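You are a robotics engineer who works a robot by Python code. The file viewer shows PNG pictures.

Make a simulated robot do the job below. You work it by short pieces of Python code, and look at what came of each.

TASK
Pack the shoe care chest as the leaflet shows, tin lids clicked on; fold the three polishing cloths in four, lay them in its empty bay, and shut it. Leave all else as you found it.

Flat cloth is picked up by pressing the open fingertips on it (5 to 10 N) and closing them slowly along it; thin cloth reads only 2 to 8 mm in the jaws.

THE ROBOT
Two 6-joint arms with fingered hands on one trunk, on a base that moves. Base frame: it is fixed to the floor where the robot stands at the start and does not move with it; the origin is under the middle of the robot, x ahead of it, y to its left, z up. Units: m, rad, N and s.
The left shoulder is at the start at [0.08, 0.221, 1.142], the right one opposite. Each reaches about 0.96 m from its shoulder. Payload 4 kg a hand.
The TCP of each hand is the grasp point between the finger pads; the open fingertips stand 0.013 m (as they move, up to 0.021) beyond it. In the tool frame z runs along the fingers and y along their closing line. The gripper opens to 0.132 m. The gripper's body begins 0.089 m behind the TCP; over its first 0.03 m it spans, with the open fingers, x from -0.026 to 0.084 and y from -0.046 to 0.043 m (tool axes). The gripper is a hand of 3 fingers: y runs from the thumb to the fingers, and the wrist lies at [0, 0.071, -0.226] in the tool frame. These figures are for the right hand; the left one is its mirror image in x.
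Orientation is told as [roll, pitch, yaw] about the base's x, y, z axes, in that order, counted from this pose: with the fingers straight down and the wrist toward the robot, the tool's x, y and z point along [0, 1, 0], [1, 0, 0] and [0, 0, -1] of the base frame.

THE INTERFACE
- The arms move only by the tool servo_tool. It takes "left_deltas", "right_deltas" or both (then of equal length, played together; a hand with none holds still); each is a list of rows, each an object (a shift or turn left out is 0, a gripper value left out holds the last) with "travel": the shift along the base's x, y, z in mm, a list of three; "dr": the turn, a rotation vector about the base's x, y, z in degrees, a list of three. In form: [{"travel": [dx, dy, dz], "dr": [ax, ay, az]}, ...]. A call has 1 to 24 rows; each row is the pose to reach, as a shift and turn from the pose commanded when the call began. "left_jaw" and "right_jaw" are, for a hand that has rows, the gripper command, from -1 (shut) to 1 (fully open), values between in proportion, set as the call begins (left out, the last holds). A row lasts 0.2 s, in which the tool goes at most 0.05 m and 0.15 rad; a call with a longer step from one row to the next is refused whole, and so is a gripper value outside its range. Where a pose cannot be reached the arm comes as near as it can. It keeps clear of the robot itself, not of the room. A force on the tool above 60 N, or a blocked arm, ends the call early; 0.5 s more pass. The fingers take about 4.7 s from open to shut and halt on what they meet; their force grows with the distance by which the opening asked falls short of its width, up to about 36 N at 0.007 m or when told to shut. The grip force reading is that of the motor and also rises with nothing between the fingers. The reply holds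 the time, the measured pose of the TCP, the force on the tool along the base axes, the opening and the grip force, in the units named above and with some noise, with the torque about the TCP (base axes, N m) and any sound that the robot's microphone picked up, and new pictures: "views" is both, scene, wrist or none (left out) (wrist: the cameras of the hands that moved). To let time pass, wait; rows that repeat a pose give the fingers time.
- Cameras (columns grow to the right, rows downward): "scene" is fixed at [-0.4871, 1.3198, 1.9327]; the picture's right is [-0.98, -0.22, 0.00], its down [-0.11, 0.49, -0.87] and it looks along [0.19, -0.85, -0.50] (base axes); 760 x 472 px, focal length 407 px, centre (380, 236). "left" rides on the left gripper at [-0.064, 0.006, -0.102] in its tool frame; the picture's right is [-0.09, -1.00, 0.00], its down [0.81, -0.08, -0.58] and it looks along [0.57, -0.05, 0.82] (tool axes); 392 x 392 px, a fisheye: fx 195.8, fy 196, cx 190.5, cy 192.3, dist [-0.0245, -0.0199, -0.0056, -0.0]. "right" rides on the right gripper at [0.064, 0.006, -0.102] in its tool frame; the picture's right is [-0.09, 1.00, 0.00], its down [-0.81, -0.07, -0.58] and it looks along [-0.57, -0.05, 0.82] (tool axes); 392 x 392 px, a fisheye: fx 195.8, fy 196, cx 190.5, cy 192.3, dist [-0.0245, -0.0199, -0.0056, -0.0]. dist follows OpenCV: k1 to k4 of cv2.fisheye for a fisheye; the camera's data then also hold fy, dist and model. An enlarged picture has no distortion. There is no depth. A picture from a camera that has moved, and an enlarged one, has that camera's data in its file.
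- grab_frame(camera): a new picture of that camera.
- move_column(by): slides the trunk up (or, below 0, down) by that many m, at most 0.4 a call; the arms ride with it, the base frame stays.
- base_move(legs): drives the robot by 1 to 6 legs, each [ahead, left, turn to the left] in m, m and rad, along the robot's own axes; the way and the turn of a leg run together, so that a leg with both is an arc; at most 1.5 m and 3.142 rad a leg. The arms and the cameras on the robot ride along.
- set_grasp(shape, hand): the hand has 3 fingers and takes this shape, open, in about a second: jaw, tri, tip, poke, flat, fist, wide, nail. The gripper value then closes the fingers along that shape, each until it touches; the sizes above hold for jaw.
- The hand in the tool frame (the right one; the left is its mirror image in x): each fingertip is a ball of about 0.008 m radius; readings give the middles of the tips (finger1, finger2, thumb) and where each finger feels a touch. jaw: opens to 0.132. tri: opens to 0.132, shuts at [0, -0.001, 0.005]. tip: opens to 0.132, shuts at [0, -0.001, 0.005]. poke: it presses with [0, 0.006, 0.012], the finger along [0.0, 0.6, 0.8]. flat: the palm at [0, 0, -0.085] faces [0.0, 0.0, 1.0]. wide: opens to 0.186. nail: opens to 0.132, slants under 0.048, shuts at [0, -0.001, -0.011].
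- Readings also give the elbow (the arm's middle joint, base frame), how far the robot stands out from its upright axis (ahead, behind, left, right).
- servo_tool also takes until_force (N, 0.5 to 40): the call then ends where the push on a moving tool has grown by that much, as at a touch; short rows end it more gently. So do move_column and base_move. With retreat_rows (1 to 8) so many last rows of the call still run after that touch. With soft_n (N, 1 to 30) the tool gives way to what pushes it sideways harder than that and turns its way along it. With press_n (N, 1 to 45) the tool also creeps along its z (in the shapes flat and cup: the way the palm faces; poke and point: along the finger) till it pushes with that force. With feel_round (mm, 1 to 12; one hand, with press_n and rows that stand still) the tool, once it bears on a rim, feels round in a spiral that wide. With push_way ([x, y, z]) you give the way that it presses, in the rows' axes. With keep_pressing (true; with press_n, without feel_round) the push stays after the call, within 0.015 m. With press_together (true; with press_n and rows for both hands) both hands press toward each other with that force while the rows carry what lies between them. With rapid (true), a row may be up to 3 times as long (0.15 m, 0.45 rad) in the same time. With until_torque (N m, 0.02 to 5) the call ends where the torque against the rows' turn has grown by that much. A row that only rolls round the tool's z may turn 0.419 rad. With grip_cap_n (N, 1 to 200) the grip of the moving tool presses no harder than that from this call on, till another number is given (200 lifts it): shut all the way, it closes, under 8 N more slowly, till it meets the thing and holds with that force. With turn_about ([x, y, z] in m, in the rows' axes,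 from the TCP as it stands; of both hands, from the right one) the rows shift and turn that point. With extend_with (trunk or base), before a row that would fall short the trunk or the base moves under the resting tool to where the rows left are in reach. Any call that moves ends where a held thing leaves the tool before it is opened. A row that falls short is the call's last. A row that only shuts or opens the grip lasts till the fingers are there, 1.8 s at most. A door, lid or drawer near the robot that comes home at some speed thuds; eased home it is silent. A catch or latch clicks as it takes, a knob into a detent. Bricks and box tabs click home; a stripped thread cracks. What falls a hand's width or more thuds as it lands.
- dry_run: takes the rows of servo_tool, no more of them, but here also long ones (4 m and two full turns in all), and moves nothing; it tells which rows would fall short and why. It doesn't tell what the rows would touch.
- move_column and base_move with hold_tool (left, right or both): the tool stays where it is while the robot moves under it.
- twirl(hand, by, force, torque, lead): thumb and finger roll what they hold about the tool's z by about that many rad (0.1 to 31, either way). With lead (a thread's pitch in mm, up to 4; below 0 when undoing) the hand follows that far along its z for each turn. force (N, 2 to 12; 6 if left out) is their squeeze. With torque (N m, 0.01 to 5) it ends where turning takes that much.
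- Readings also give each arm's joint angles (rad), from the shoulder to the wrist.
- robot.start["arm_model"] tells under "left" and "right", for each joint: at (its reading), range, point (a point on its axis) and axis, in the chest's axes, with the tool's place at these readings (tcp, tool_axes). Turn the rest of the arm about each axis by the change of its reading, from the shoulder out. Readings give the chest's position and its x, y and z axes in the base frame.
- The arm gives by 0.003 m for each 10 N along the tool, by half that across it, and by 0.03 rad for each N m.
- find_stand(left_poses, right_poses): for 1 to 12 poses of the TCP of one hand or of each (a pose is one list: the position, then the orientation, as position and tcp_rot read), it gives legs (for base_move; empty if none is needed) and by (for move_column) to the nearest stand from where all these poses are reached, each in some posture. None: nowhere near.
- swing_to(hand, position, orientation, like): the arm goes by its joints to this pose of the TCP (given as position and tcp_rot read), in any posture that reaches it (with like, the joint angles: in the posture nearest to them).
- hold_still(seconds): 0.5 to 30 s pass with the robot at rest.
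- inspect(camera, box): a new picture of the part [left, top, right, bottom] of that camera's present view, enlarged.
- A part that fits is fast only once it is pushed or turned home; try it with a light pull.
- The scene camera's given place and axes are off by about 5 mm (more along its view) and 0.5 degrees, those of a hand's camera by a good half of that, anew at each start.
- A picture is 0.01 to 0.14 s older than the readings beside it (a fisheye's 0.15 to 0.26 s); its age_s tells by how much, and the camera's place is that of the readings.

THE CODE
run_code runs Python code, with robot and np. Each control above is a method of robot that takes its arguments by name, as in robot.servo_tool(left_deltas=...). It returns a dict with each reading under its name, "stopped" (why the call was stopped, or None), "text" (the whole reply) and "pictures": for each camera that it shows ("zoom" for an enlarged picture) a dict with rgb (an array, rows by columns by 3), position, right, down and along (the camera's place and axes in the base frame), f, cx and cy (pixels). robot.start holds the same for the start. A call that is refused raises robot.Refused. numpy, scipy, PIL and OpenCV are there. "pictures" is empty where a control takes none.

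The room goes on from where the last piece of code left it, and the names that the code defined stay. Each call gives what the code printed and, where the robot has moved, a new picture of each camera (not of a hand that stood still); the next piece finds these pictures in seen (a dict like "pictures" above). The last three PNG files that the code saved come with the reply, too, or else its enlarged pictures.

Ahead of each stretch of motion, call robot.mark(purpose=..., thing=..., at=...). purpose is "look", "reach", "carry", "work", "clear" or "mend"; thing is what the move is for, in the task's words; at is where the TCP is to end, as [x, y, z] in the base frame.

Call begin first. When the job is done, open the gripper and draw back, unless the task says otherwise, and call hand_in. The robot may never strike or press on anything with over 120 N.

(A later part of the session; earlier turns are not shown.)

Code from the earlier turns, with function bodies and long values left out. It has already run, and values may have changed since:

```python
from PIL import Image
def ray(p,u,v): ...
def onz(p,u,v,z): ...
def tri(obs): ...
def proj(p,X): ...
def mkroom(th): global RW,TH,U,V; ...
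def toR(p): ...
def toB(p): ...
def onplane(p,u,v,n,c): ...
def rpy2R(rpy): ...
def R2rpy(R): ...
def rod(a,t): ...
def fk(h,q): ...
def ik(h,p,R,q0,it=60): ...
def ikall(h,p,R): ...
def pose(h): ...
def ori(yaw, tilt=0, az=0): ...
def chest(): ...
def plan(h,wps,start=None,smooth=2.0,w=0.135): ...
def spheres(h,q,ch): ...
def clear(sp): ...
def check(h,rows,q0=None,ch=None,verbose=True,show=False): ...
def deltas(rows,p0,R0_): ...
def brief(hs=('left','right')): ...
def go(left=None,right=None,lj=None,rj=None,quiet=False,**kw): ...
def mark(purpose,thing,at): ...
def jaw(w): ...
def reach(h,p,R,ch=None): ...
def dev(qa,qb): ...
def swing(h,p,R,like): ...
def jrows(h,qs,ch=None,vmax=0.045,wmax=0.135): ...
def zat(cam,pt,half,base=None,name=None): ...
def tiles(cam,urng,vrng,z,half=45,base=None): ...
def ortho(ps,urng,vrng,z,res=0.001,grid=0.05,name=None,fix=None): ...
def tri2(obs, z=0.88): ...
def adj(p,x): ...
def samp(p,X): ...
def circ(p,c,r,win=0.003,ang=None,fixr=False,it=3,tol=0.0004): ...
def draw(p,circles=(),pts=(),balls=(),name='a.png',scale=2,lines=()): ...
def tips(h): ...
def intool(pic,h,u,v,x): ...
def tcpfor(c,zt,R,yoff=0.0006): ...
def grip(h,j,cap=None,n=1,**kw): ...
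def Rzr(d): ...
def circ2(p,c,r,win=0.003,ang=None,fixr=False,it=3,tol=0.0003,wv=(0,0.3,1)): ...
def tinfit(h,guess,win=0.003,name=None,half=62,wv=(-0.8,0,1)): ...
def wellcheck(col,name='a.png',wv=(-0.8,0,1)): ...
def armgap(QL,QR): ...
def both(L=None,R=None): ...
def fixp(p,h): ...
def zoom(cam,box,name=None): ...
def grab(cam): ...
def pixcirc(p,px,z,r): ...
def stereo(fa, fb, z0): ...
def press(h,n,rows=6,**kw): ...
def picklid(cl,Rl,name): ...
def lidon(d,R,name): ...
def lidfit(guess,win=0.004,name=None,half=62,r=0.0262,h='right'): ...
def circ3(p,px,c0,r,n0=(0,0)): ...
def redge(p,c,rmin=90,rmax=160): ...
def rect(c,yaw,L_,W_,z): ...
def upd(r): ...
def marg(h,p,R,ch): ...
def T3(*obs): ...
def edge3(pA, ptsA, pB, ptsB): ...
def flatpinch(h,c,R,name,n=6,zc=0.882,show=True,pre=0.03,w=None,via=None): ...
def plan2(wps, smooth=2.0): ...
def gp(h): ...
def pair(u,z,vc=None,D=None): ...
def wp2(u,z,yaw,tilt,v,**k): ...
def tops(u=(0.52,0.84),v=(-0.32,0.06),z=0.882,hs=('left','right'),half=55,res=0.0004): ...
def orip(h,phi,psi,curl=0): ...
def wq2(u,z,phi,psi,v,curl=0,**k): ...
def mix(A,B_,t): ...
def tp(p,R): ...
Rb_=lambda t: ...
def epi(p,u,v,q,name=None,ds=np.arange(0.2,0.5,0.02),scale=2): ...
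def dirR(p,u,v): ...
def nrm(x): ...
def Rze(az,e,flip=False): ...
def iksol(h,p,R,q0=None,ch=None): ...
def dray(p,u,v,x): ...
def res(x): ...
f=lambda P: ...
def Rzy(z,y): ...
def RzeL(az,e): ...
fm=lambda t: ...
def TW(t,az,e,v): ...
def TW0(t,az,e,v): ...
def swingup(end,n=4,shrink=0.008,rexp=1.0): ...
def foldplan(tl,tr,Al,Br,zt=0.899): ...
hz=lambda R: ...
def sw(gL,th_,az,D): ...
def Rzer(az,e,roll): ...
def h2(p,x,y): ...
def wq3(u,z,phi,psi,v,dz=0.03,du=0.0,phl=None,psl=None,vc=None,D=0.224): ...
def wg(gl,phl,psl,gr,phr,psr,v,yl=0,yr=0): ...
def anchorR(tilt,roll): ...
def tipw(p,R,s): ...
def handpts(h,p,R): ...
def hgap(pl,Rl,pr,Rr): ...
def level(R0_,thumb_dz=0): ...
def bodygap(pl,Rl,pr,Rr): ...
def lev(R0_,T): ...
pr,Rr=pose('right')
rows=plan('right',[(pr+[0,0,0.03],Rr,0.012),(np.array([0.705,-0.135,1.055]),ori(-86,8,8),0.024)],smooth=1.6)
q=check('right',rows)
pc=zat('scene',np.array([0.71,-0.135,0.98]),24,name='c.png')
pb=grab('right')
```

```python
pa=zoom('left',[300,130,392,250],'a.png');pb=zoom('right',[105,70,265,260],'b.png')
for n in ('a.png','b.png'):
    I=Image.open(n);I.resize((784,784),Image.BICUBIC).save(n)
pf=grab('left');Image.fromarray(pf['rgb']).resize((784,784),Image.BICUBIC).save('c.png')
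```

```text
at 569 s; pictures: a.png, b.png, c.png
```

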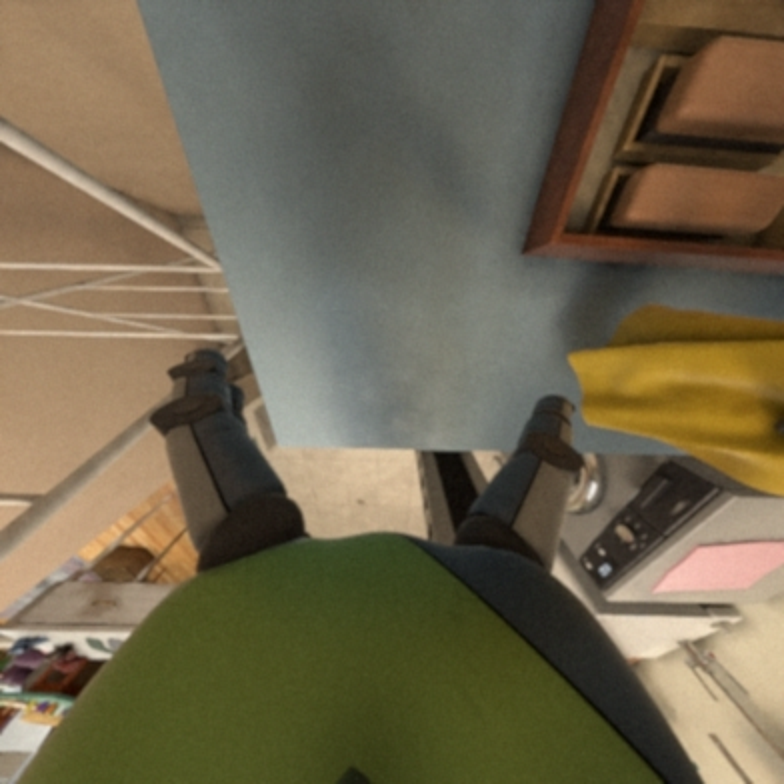

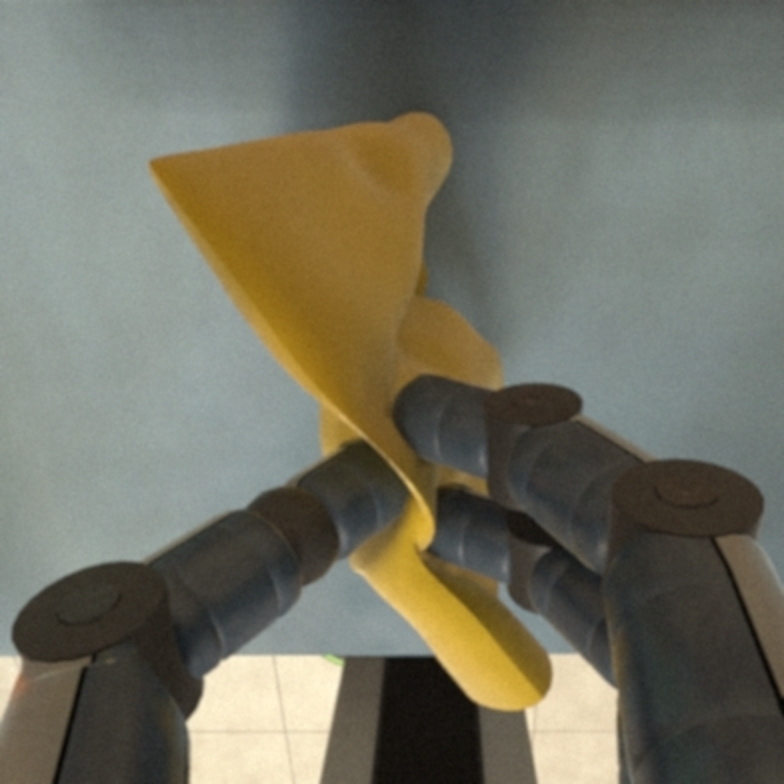

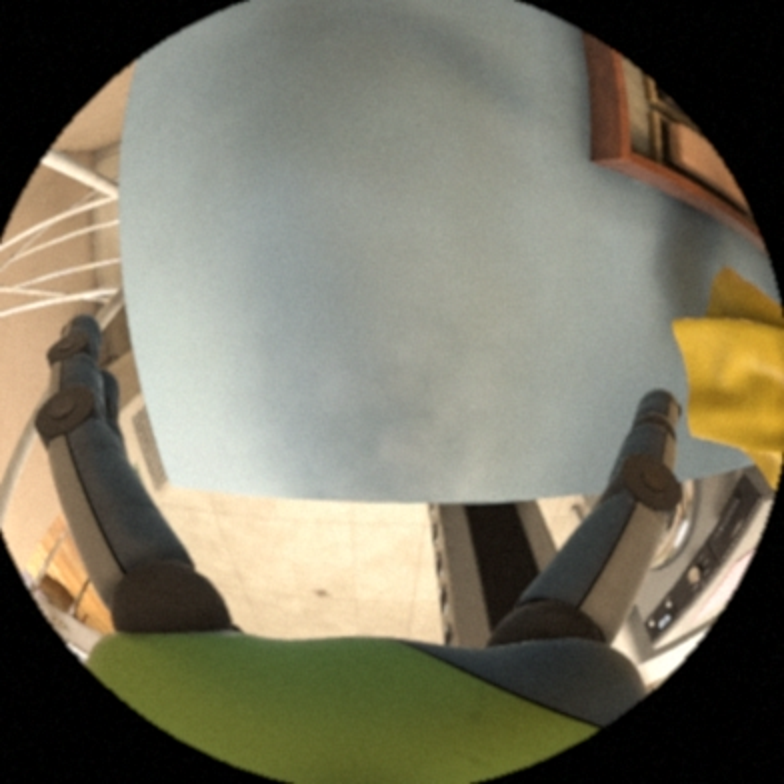

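```python
print('L far',T3(h2(pa,570,355),(pc,297,374)))
print('L near?',T3(h2(pa,585,420),(pc,510,310)),T3(h2(pa,585,420),(pc,514,370)))
print('R far',T3(h2(pf,727,267),h2(pb,425,115)),T3(h2(pa,650,305),h2(pb,425,115)))
print('x',T3(h2(pa,570,355),(pc,514,370)),T3(h2(pf,727,267),(pc,297,374)))
pr,Rr=pose('right')
for nm,px in (('ridge far',(152,162)),('ridge near',(525,705))):
    for zz in (1.03,1.045,1.06): print(nm,zz,toR(onz(pb,px[0]/2,px[1]/2,zz)))
```

```text
L far (array([ 0.7196, -0.0752,  0.927 ]), [0.0011, 0.0011])
L near? (array([ 0.6344, -0.1348,  0.9431]), [0.0119, 0.0119]) (array([ 0.6299, -0.1351,  0.9246]), [0.0024, 0.0024])
R far (array([ 0.7754, -0.1373,  0.9257]), [0.0014, 0.0014]) (array([ 0.7749, -0.1373,  0.9269]), [0.0017, 0.0017])
x (array([ 0.6977, -0.1745,  0.8605]), [0.0236, 0.0236]) (array([ 0.7737, -0.1291,  0.9067]), [0.0199, 0.0199])
ridge far 1.03 [ 0.7619 -0.0887  1.03  ]
ridge far 1.045 [ 0.7613 -0.0945  1.045 ]
ridge far 1.06 [ 0.7606 -0.1002  1.06  ]
ridge near 1.03 [ 0.6313 -0.163   1.03  ]
ridge near 1.045 [ 0.6451 -0.1605  1.045 ]
ridge near 1.06 [ 0.6589 -0.1581  1.06  ]
at 569 s; pictures: none, as the robot has not moved
```

```python
for tl in (15,22,28):
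    B_=ori(-25,tl,0)
    rows=plan('right',[(np.array([0.76,-0.22,1.09]),ori(-58,tl,5),0.03),(np.array([0.87,-0.33,1.09]),ori(-32,tl+4,0),0.032),(np.array([0.965,-0.357,1.082]),B_,0.024)],smooth=2.0)
    q=check('right',rows)
    lay=[(np.array([u,-0.357,z]),ori(-25,t,0)) for u,z,t in ((0.995,1.05,tl),(0.99,1.03,tl+2),(0.95,1.0,tl+8),(0.905,0.97,tl+14),(0.875,0.95,tl+18))]
    check('right',lay,q0=q[0])
```

```text
right rows 15 ikerr 0.0392 margin 0.00 (5, 5) dq 0.22 qend [ 0.06  0.95  0.    0.5   0.26 -1.84  0.35] [('hand-clid3', 0.083, 14), ('wrist-wall', 0.115, 14), ('wrist-clid3', 0.128, 14)]
right rows 5 ikerr 0.0324 margin 0.20 (5, 0) dq 0.39 qend [ 0.08  0.35  0.    1.14  0.27 -1.58  0.26] [('hand-chest', 0.082, 4), ('hand-clid3', 0.085, 0), ('hand-clid2', 0.108, 2)]
right rows 16 ikerr 0.0075 margin 0.00 (5, 8) dq 0.16 qend [ 0.06  0.78  0.    0.82  0.27 -1.88  0.36] [('hand-clid3', 0.096, 15), ('wrist-clid3', 0.144, 15), ('wrist-wall', 0.145, 15)]
right rows 5 ikerr 0.0071 margin 0.00 (3, 0) dq 0.79 qend [ 0.09  0.27  0.    1.22  0.28 -1.47  0.22] [('hand-clid3', 0.07, 0), ('hand-chest', 0.075, 4), ('hand-clid2', 0.096, 1)]
right rows 16 ikerr 0.0000 margin 0.06 (5, 10) dq 0.16 qend [ 0.07  0.68  0.    0.99  0.27 -1.84  0.35] [('hand-clid3', 0.107, 15), ('hand-clid2', 0.152, 15), ('wrist-clid3', 0.158, 15)]
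right rows 5 ikerr 0.0000 margin 0.39 (5, 0) dq 0.39 qend [ 0.09  0.21  0.    1.27  0.3  -1.36  0.18] [('hand-chest', 0.068, 4), ('hand-clid3', 0.074, 0), ('hand-clid2', 0.1, 1)]
at 569 s; pictures: none, as the robot has not moved
```

```python
B_=ori(-25,29,0)
rows=plan('right',[(np.array([0.75,-0.21,1.085]),ori(-62,22,5),0.028),(np.array([0.855,-0.325,1.085]),ori(-33,32,0),0.03),(np.array([0.94,-0.357,1.078]),B_,0.022)],smooth=2.0)
q=check('right',rows);assert q[1]<1e-3
mark('carry','yellow cloth to the empty bay',rows[-1][0])
r=go(None,rows,grip_cap_n=15)
```

```text
right rows 15 ikerr 0.0000 margin 0.06 (5, 9) dq 0.16 qend [ 0.07  0.58  0.    1.15  0.28 -1.88  0.36] [('hand-clid3', 0.133, 14), ('hand-clid2', 0.168, 14), ('wrist-clid3', 0.178, 14)]
["right joints allow a turn about the tool's z of: [2.618, -3.491]"]
right p [ 0.9396 -0.3582  1.0779] z [ 0.489  0.005 -0.873] yaw -28.1 F [-2.6  0.  -1.6] w 0.0021 g 15.3 q [ 0.07  0.56  0.    1.18  0.28 -1.9   0.36]
at 573 s; pictures: scene, right
```

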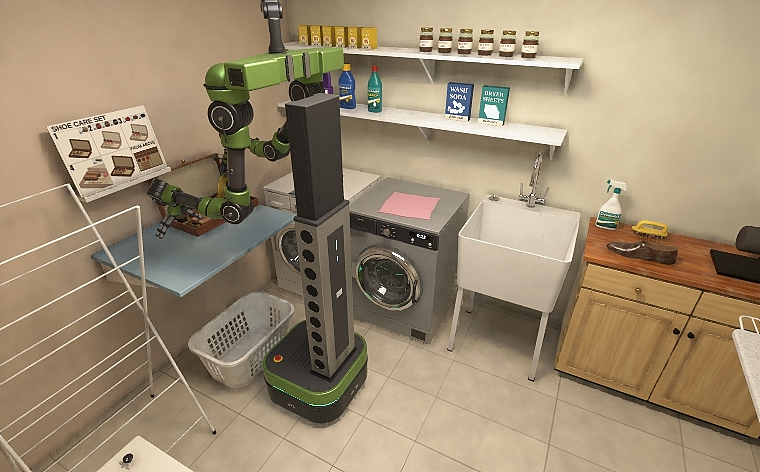

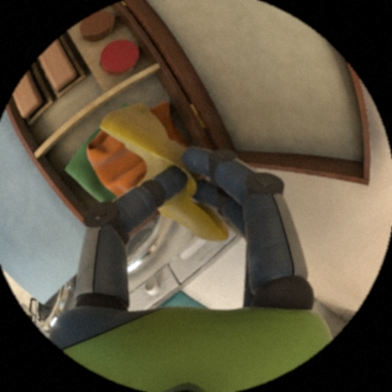

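```python
pc=zat('scene',np.array([0.95,-0.357,0.99]),20,name='c.png')
pb=zoom('right',[90,60,290,260],'b.png')
pa=grab('right');Image.fromarray(pa['rgb']).resize((784,784),Image.BICUBIC).save('a.png')
I=Image.open('b.png');I.resize((784,784),Image.BICUBIC).save('b.png')
```

```text
at 573 s; pictures: c.png, a.png, b.png
```

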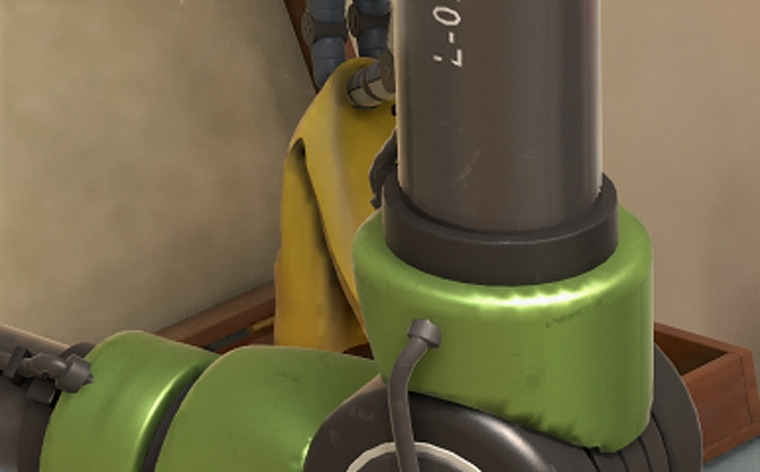

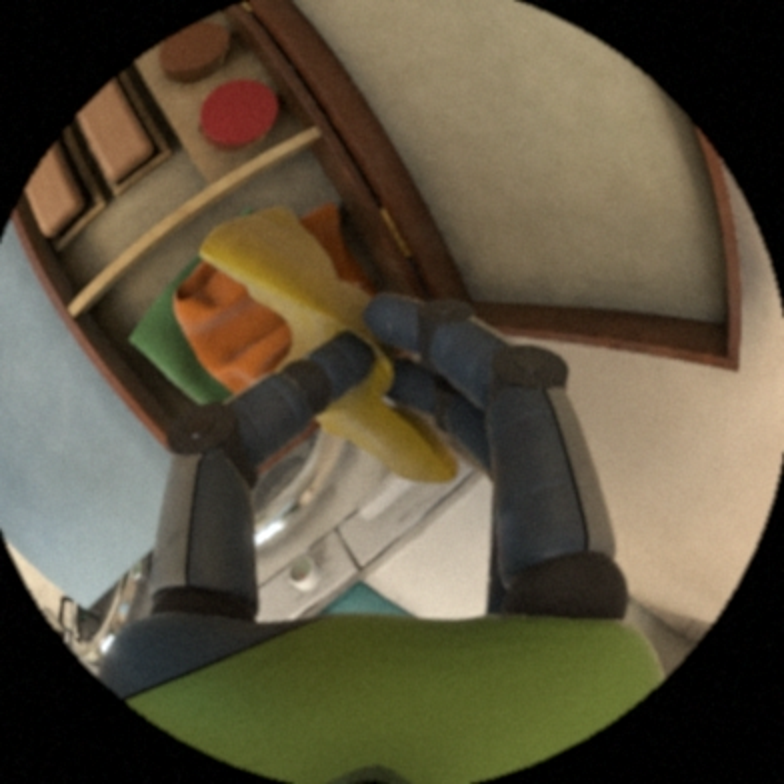

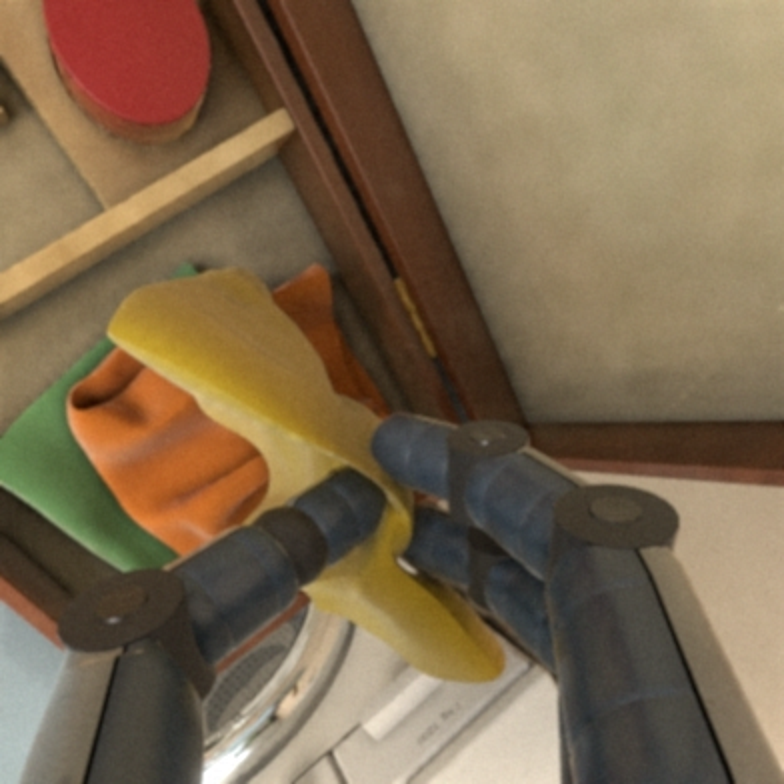

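```python
tg=np.array([0.95,-0.36,0.99]);kn=np.array([1.10,-0.229,1.167])
for yaw,tl,az,p in ((150,35,-55,(0.74,0.10,1.03)),(140,40,-50,(0.74,0.08,1.03)),(150,45,-50,(0.75,0.06,1.03)),(130,50,-45,(0.75,0.05,1.02)),(120,55,-45,(0.75,0.05,1.02)),(60,75,-50,(0.76,0.05,1.02))):
    A=ori(yaw,tl,az);p=np.array(p);cam=p+A@np.array([-0.064,0.006,-0.102]);al=A@np.array([0.57,-0.05,0.82])
    d=A.T@nrm(tg-cam)
    print(yaw,tl,az,cam.round(2),'off %.0f knob %.0f'%(np.degrees(np.arccos(nrm(tg-cam)@al)),np.degrees(np.arccos(nrm(kn-cam)@al))),'tool dir',d.round(2))
    rows=plan('left',[(p,A,0.03)]);check('left',rows)
```

```text
150 35 -55 [0.74 0.2  1.09] off 28 knob 54 tool dir [ 0.51 -0.52  0.69]
left rows 12 ikerr 0.0000 margin 0.18 (5, 0) dq 0.09 qend [ 0.43 -0.13  0.    1.74  1.22 -1.13  2.01] [('wrist-rack2', 0.082, 8), ('fore-rack2', 0.11, 7), ('wrist-rack3', 0.137, 9)]
140 40 -50 [0.74 0.18 1.1 ] off 30 knob 56 tool dir [ 0.41 -0.53  0.74]
left rows 11 ikerr 0.0000 margin 0.18 (5, 0) dq 0.09 qend [ 0.41 -0.16  0.    1.7   1.38 -1.17  1.73] [('wrist-rack2', 0.087, 7), ('fore-rack2', 0.114, 6), ('wrist-rack3', 0.141, 7)]
150 45 -50 [0.74 0.17 1.08] off 22 knob 49 tool dir [ 0.47 -0.41  0.78]
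left rows 12 ikerr 0.0000 margin 0.18 (5, 0) dq 0.10 qend [ 0.36 -0.18  0.    1.68  1.48 -1.    1.8 ] [('wrist-rack2', 0.096, 7), ('fore-rack2', 0.119, 6), ('fore-rack3', 0.148, 5)]
130 50 -45 [0.74 0.15 1.09] off 29 knob 56 tool dir [ 0.34 -0.49  0.81]
left rows 11 ikerr 0.0000 margin 0.18 (5, 0) dq 0.11 qend [ 0.37 -0.15  0.    1.56  1.63 -1.22  1.33] [('wrist-rack2', 0.094, 6), ('fore-rack2', 0.119, 6), ('fore-rack3', 0.151, 4)]
120 55 -45 [0.74 0.15 1.09] off 30 knob 57 tool dir [ 0.27 -0.46  0.84]
left rows 10 ikerr 0.0000 margin 0.18 (5, 0) dq 0.13 qend [ 0.4  -0.11  0.    1.47  1.69 -1.37  1.12] [('wrist-rack2', 0.087, 5), ('fore-rack2', 0.112, 5), ('wrist-table', 0.137, 9)]
60 75 -50 [0.73 0.13 1.1 ] off 34 knob 58 tool dir [ 0.05 -0.26  0.96]
left rows 12 ikerr 0.0000 margin 0.07 (5, 11) dq 0.15 qend [ 0.44  0.14  0.    1.06  1.43 -1.94  0.04] [('wrist-rack2', 0.062, 9), ('fore-rack2', 0.083, 11), ('wrist-table', 0.1, 11)]
at 573 s; pictures: none, as the robot has not moved
```

```python
A=ori(150,45,-50)
rows=plan('left',[(np.array([0.735,0.085,1.03]),A,0.03)],smooth=1.6)
q=check('left',rows);assert q[1]<1e-3
mark('look','bay of the shoe care chest',rows[-1][0])
r=go(rows,None)
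pa=zat('left',np.array([0.95,-0.36,0.99]),28,name='a.png');I=Image.open('a.png');I.resize((784,784),Image.BICUBIC).save('a.png')
pc=zat('scene',np.array([0.95,-0.357,0.99]),20,name='c.png')
```

```text
left rows 12 ikerr 0.0000 margin 0.19 (5, 0) dq 0.09 qend [ 0.45 -0.19  0.    1.69  1.48 -1.09  1.79] [('wrist-rack2', 0.076, 7), ('fore-rack2', 0.106, 7), ('wrist-rack3', 0.132, 7)]
["left joints allow a turn about the tool's z of: [1.571, -0.873]"]
left p [0.7346 0.0856 1.0294] z [ 0.451 -0.542 -0.709] yaw 157.1 F [ 0.6  1.2 -2.3] w 0.1846 g 0.1 q [ 0.46 -0.19  0.    1.69  1.48 -1.1   1.79]
at 576 s; pictures: scene, left, a.png, c.png
```

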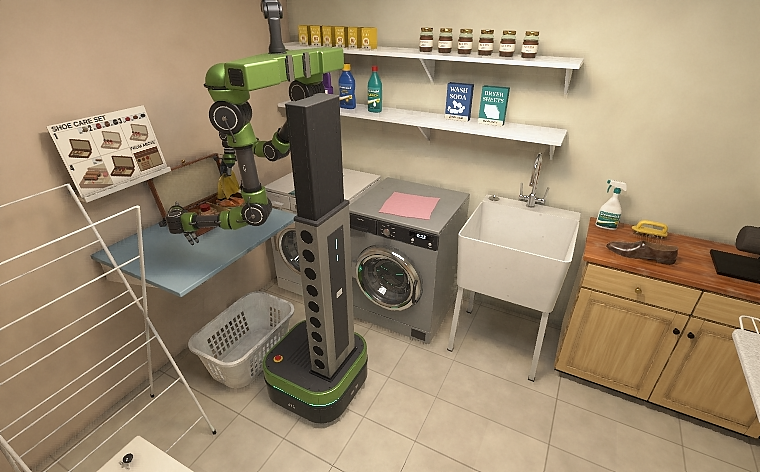

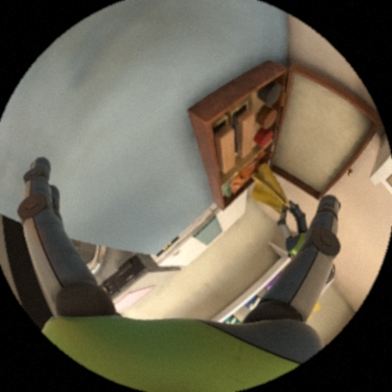

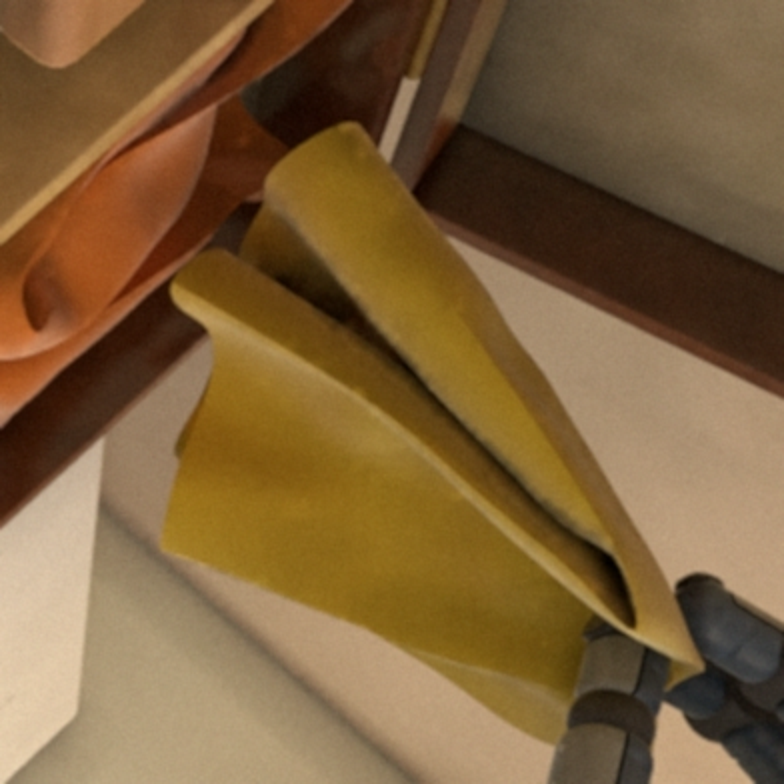

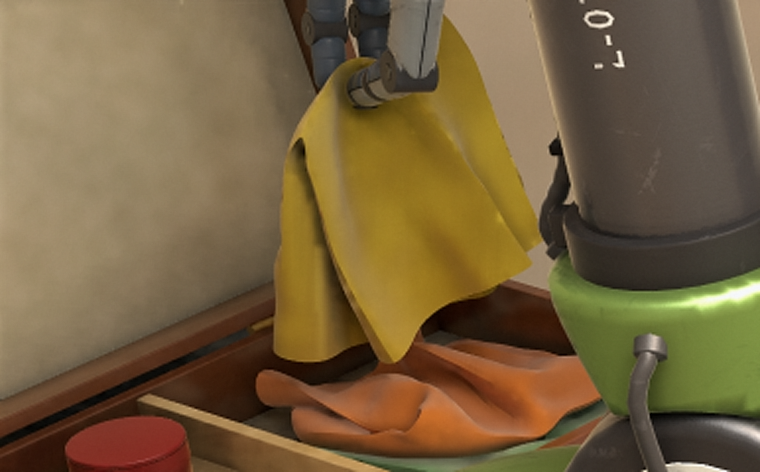

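```python
print('near L',T3(h2(pa,172,290),(pc,392,362)),T3(h2(pa,215,250),(pc,385,360)))
print('near R',T3(h2(pa,163,550),(pc,529,265)),T3(h2(pa,163,550),(pc,541,242)))
print('far L',T3(h2(pa,355,123),(pc,275,352)),T3(h2(pa,268,180),(pc,320,360)))
print('ridge L',T3(h2(pa,632,622),(pc,302,140)))
print('ridge R',T3(h2(pa,560,742),(pc,448,18)))
print('low R',T3(h2(pa,178,455),(pc,495,288)))
print('orange eye',T3(h2(pa,35,310),(pc,421,410)))
```

```text
near L (array([ 0.9281, -0.3293,  0.9428]), [0.0033, 0.0033]) (array([ 0.9462, -0.3397,  0.9379]), [0.0057, 0.0057])
near R (array([ 0.8965, -0.3946,  0.975 ]), [0.0038, 0.0038]) (array([ 0.9037, -0.4126,  0.975 ]), [0.0001, 0.0001])
far L (array([ 0.9761, -0.302 ,  0.9497]), [0.0043, 0.0043]) (array([ 0.9579, -0.3127,  0.9438]), [0.0029, 0.0029])
ridge L (array([ 0.9212, -0.2974,  1.0701]), [0.0033, 0.0033])
ridge R (array([ 0.9365, -0.4136,  1.0817]), [0.0036, 0.0036])
low R (array([ 0.9173, -0.3897,  0.9604]), [0.0039, 0.0039])
orange eye (array([ 0.8981, -0.3158,  0.9282]), [0.0017, 0.0017])
at 576 s; pictures: none, as the robot has not moved
```

```python
def Ry(t,ro=5): return rod(np.array([1,0,0.]),np.radians(ro))@ori(-27,t,0)
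print(Ry(32)[:,2])
rows=plan('right',[(np.array([0.985,-0.358,1.078]),Ry(31),0.018),(np.array([1.005,-0.358,1.066]),Ry(32),0.012),(np.array([1.003,-0.358,1.048]),Ry(32),0.009),(np.array([0.958,-0.358,1.026]),Ry(32),0.012)],smooth=1.4)
q=check('right',rows);assert q[1]<1e-3
mark('carry','yellow cloth into the empty bay',[0.862,-0.358,0.95])
r=go(None,rows)
pa=zat('left',np.array([0.95,-0.36,0.97]),28,name='a.png');I=Image.open('a.png').rotate(-135,Image.BICUBIC);I.resize((784,784),Image.BICUBIC).save('a.png')
pc=zat('scene',np.array([0.95,-0.357,0.97]),17,name='c.png')
```

```text
[ 0.5299  0.0739 -0.8448]
right rows 13 ikerr 0.0000 margin 0.14 (5, 0) dq 0.10 qend [ 0.11  0.61  0.    0.92  0.37 -1.66  0.28] [('hand-clid3', 0.071, 6), ('hand-clid2', 0.109, 7), ('wrist-clid3', 0.118, 7)]
["right joints allow a turn about the tool's z of: [2.443, -3.316]"]
right p [ 0.9579 -0.3577  1.0259] z [ 0.528  0.072 -0.846] yaw -33.1 F [-2.  -1.5 -1.6] w 0.0021 g 15.3 q [ 0.1   0.6   0.    0.95  0.37 -1.67  0.29]
at 579 s; pictures: scene, right, a.png, c.png
```

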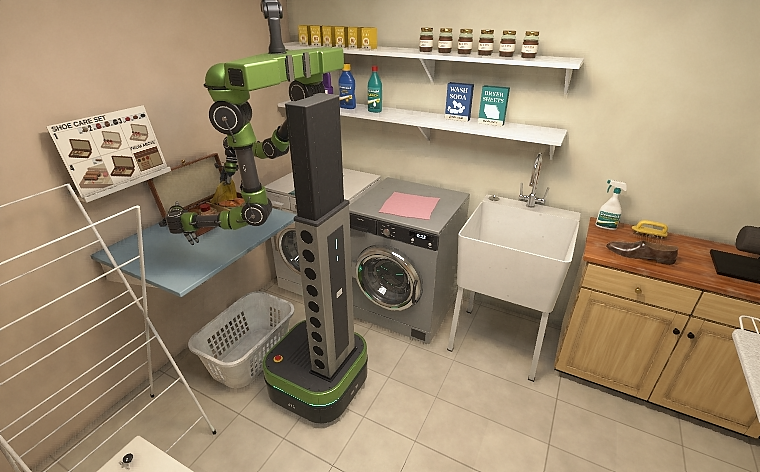

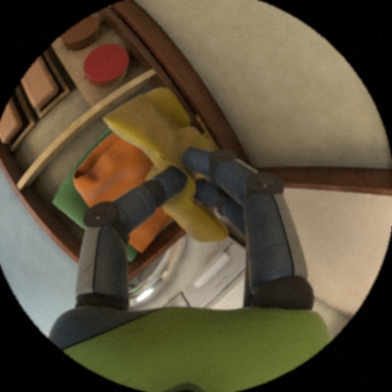

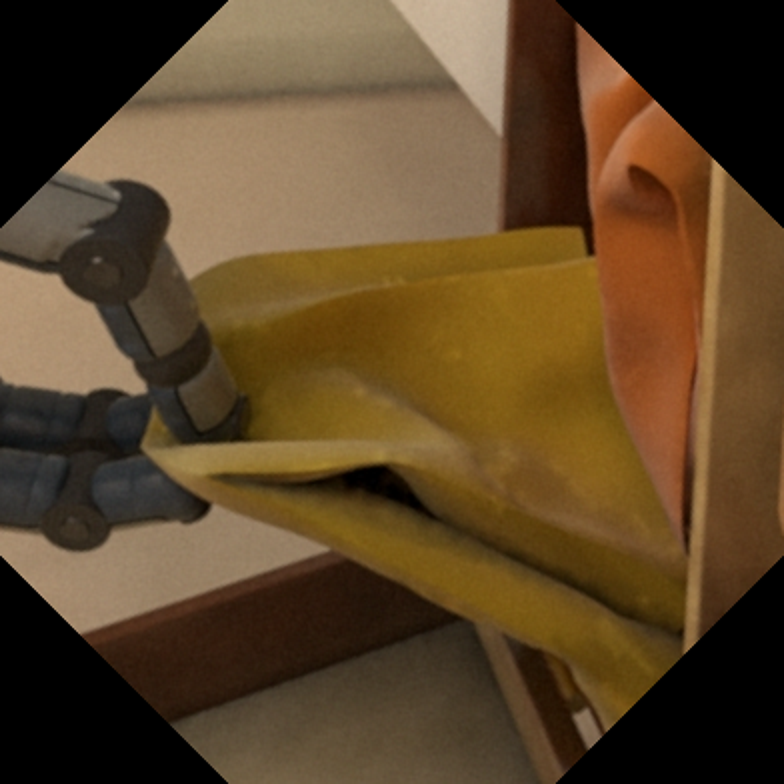

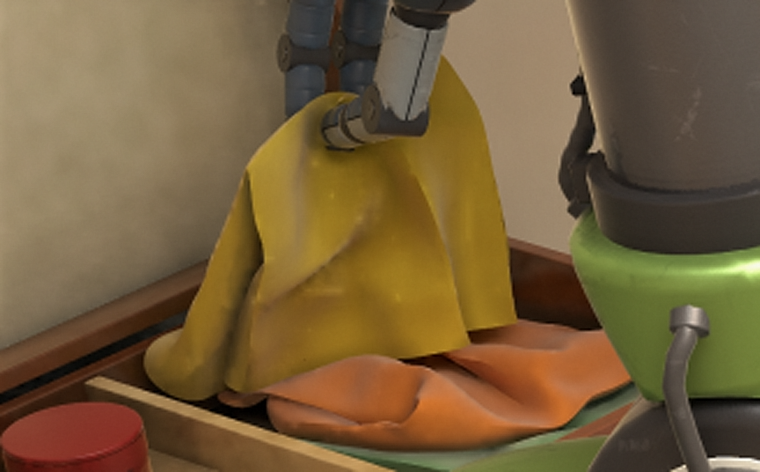

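```python
def unrot(x,y,deg):
    t=np.radians(deg);dx,dy=x-392,y-392
    return ((392+np.cos(t)*dx-np.sin(t)*dy)/2,(392+np.sin(t)*dx+np.cos(t)*dy)/2)
for nm,a,c in (('inner R',(597,258),(470,345)),('outer R',(584,229),(517,324)),('ridge L',(143,446),(246,167)),('ridge R',(215,265),(440,57))):
    print(nm,T3((pa,*unrot(*a,-135)),(pc,*c)))
pb=zoom('right',[90,70,270,250],'b.png');I=Image.open('b.png');I.resize((784,784),Image.BICUBIC).save('b.png')
pa=zat('left',np.array([0.96,-0.36,0.96]),24);Image.fromarray(pa['rgb']).rotate(135,Image.BICUBIC).resize((784,784),Image.BICUBIC).save('a.png')
```

```text
inner R (array([ 0.9345, -0.3778,  0.9162]), [0.0013, 0.0013])
outer R (array([ 0.937 , -0.4069,  0.9126]), [0.0006, 0.0006])
ridge L (array([ 0.9258, -0.2773,  1.0382]), [0.0026, 0.0026])
ridge R (array([ 0.9434, -0.4056,  1.0215]), [0.0116, 0.0116])
at 579 s; pictures: b.png, a.png
```

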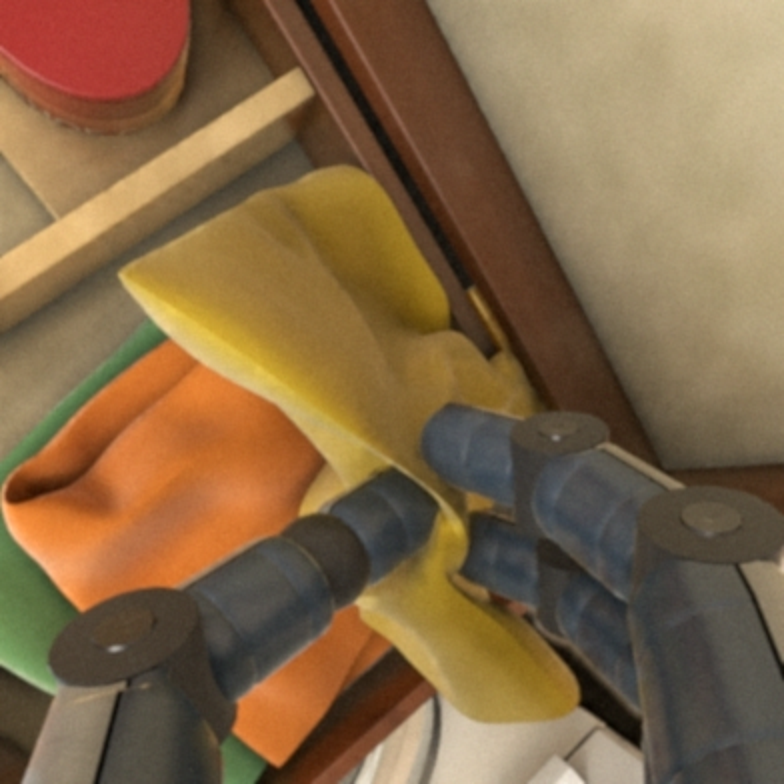

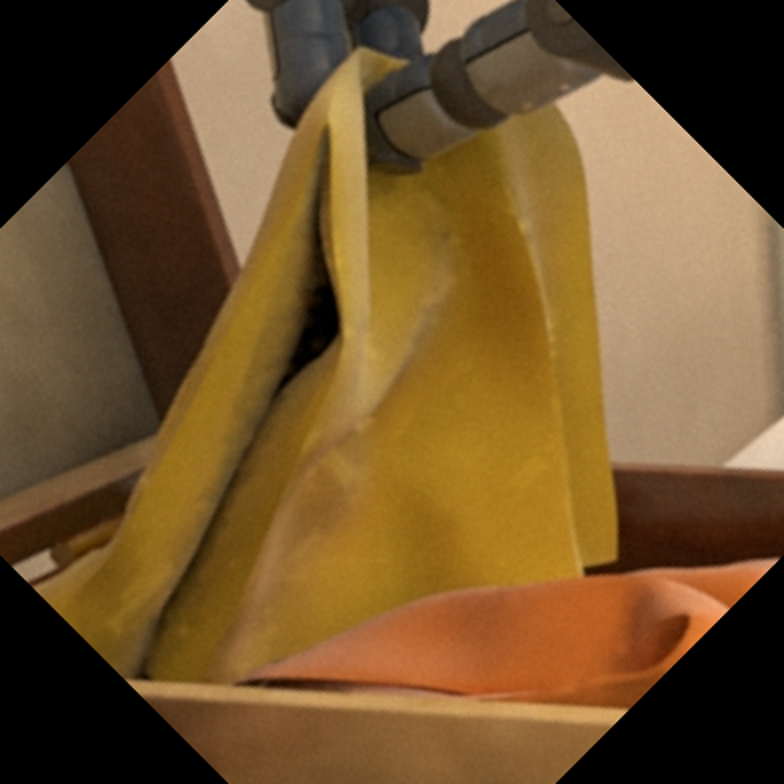

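```python
rows=plan('right',[(np.array([0.965,-0.361,1.04]),Ry(32),0.01),(np.array([1.008,-0.366,1.041]),Ry(33,7),0.014),(np.array([1.009,-0.367,1.016]),Ry(33,7),0.009),(np.array([0.962,-0.366,0.994]),Ry(33,6),0.011)],smooth=1.3)
q=check('right',rows);assert q[1]<1e-3
r=go(None,rows)
pa=zat('left',np.array([0.96,-0.36,0.96]),24);Image.fromarray(pa['rgb']).rotate(135,Image.BICUBIC).resize((784,784),Image.BICUBIC).save('a.png')
pc=zat('scene',np.array([0.95,-0.357,0.96]),17,name='c.png')
pb=zoom('right',[80,60,280,260],'b.png');I=Image.open('b.png');I.resize((784,784),Image.BICUBIC).save('b.png')
```

```text
right rows 14 ikerr 1.0193 margin 0.00 (5, 9) dq 3.12 qend [ 0.08  1.23  0.    0.04  2.59 -2.01 -3.  ] [('hand-clid3', 0.068, 6), ('wrist-wall', 0.073, 9), ('hand-clid2', 0.086, 8)]
Traceback (most recent call last):
  File "code288", line 2, in <module>
    q=check('right',rows);assert q[1]<1e-3
                                 ^^^^^^^^^
AssertionError
at 579 s; pictures: none, as the robot has not moved
```

```python
for t in (38,42,46):
    rows=plan('right',[(np.array([0.965,-0.361,1.04]),Ry(35),0.01),(np.array([1.004,-0.366,1.04]),Ry(t,7),0.014),(np.array([1.005,-0.367,1.015]),Ry(t,7),0.009),(np.array([0.96,-0.366,0.994]),Ry(t-2,6),0.011)],smooth=1.3)
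    q=check('right',rows);print(t,min(x[3] for x in q[3]))
```

```text
right rows 14 ikerr 0.0000 margin 0.35 (5, 0) dq 0.08 qend [ 0.13  0.59  0.    0.84  0.4  -1.51  0.2 ] [('hand-clid3', 0.082, 7), ('hand-clid2', 0.093, 8), ('wrist-clid3', 0.117, 7)]
38 0.618871432374704
right rows 14 ikerr 0.0000 margin 0.35 (5, 0) dq 0.06 qend [ 0.13  0.54  0.    0.92  0.41 -1.47  0.19] [('hand-clid3', 0.089, 7), ('hand-clid2', 0.098, 7), ('hand-chest', 0.116, 13)]
42 0.7329894606726842
right rows 14 ikerr 0.0000 margin 0.35 (5, 0) dq 0.08 qend [ 0.13  0.49  0.    0.98  0.42 -1.41  0.17] [('hand-clid3', 0.096, 6), ('hand-clid2', 0.102, 7), ('hand-chest', 0.11, 13)]
46 0.8155082480507228
at 579 s; pictures: none, as the robot has not moved
```

```python
t=40
rows=plan('right',[(np.array([0.965,-0.361,1.04]),Ry(35),0.01),(np.array([1.006,-0.366,1.04]),Ry(t,7),0.014),(np.array([1.007,-0.367,1.014]),Ry(t,7),0.009),(np.array([0.96,-0.366,0.993]),Ry(t-2,6),0.011)],smooth=1.3)
q=check('right',rows);assert q[1]<1e-3
r=go(None,rows)
pa=zat('left',np.array([0.96,-0.36,0.96]),24);Image.fromarray(pa['rgb']).rotate(135,Image.BICUBIC).resize((784,784),Image.BICUBIC).save('a.png')
pc=zat('scene',np.array([0.95,-0.357,0.96]),17,name='c.png')
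pb=zoom('right',[80,60,280,260],'b.png');I=Image.open('b.png');I.resize((784,784),Image.BICUBIC).save('b.png')
```

```text
right rows 14 ikerr 0.0000 margin 0.35 (5, 0) dq 0.07 qend [ 0.13  0.57  0.    0.88  0.4  -1.49  0.2 ] [('hand-clid3', 0.083, 7), ('hand-clid2', 0.094, 8), ('hand-chest', 0.118, 13)]
["right joints allow a turn about the tool's z of: [2.618, -3.316]"]
right p [ 0.9605 -0.3665  0.9933] z [ 0.617  0.08  -0.783] yaw -35.8 F [-2.2 -1.4 -1.1] w 0.0021 g 14.6 q [ 0.13  0.55  0.    0.91  0.4  -1.5   0.2 ]
at 583 s; pictures: scene, right, a.png, c.png, b.png
```

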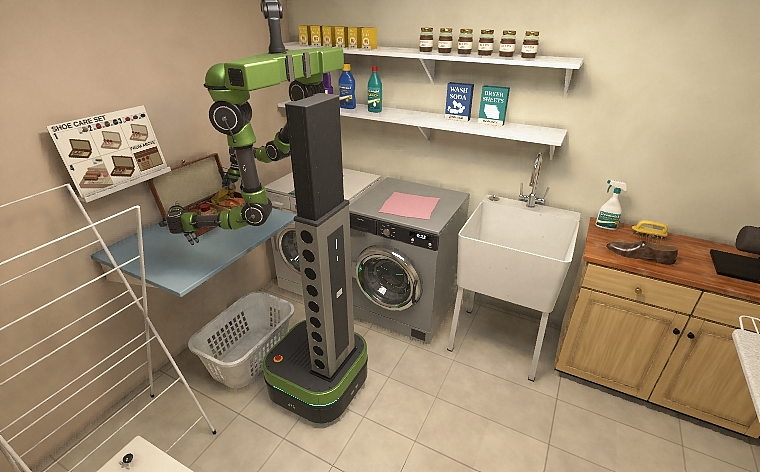

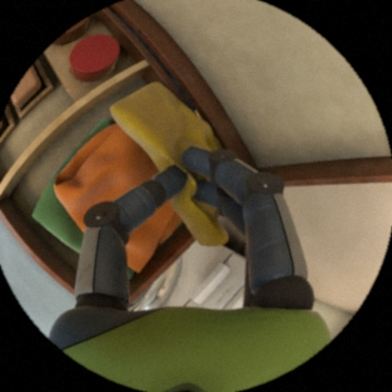

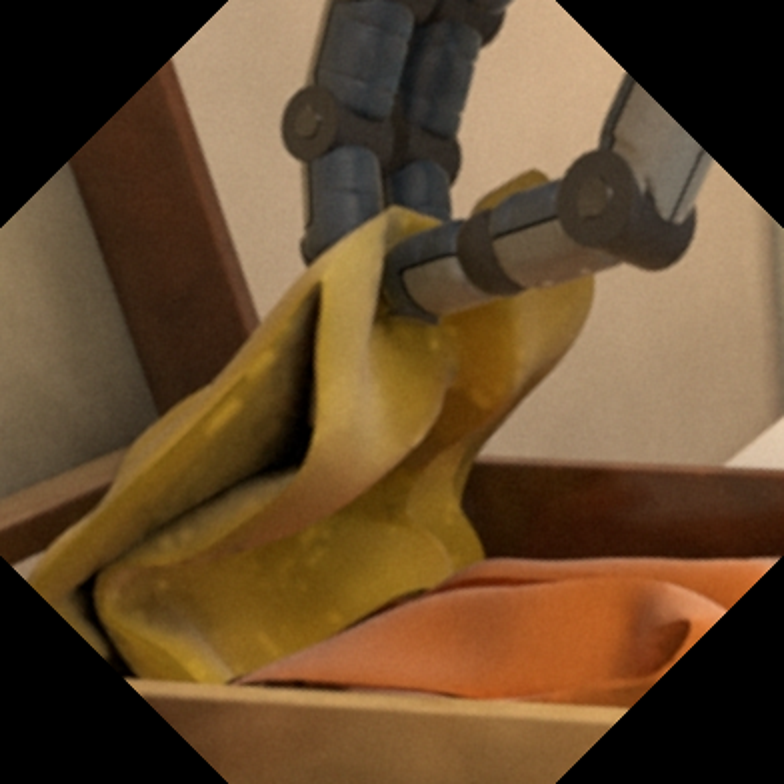

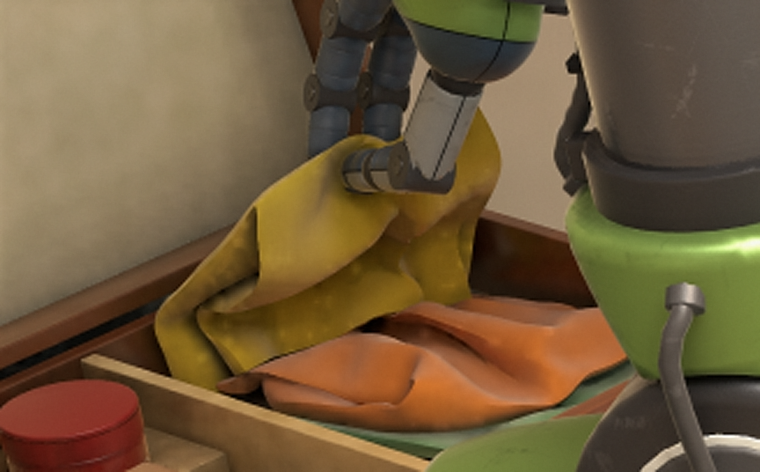

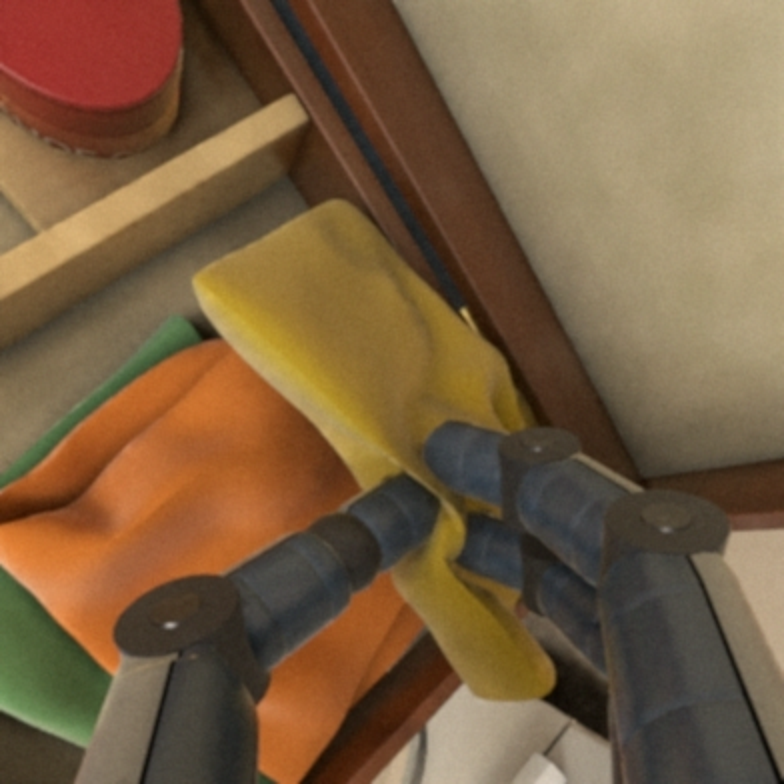

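```python
rows=plan('right',[(np.array([0.93,-0.365,1.008]),Ry(38,5),0.011),(np.array([0.899,-0.364,0.999]),Ry(40,4),0.01)],smooth=1.3)
q=check('right',rows);assert q[1]<1e-3
r=go(None,rows)
pa=zat('left',np.array([0.94,-0.36,0.96]),24);Image.fromarray(pa['rgb']).rotate(135,Image.BICUBIC).resize((784,784),Image.BICUBIC).save('a.png')
pc=zat('scene',np.array([0.94,-0.357,0.96]),17,name='c.png')
pb=zoom('right',[80,60,280,260],'b.png');I=Image.open('b.png');I.resize((784,784),Image.BICUBIC).save('b.png')
```

```text
right rows 8 ikerr 0.0000 margin 0.41 (5, 4) dq 0.07 qend [ 0.13  0.32  0.    1.27  0.37 -1.59  0.24] [('hand-chest', 0.12, 0), ('hand-clid2', 0.126, 0), ('hand-clid3', 0.13, 0)]
["right joints allow a turn about the tool's z of: [2.618, -3.316]"]
right p [ 0.8984 -0.3633  0.9998] z [ 0.639  0.061 -0.766] yaw -35.6 F [-2.7 -0.7 -0.9] w 0.0021 g 15.1 q [ 0.13  0.32  0.    1.29  0.38 -1.6   0.24]
at 585 s; pictures: scene, right, a.png, c.png, b.png
```

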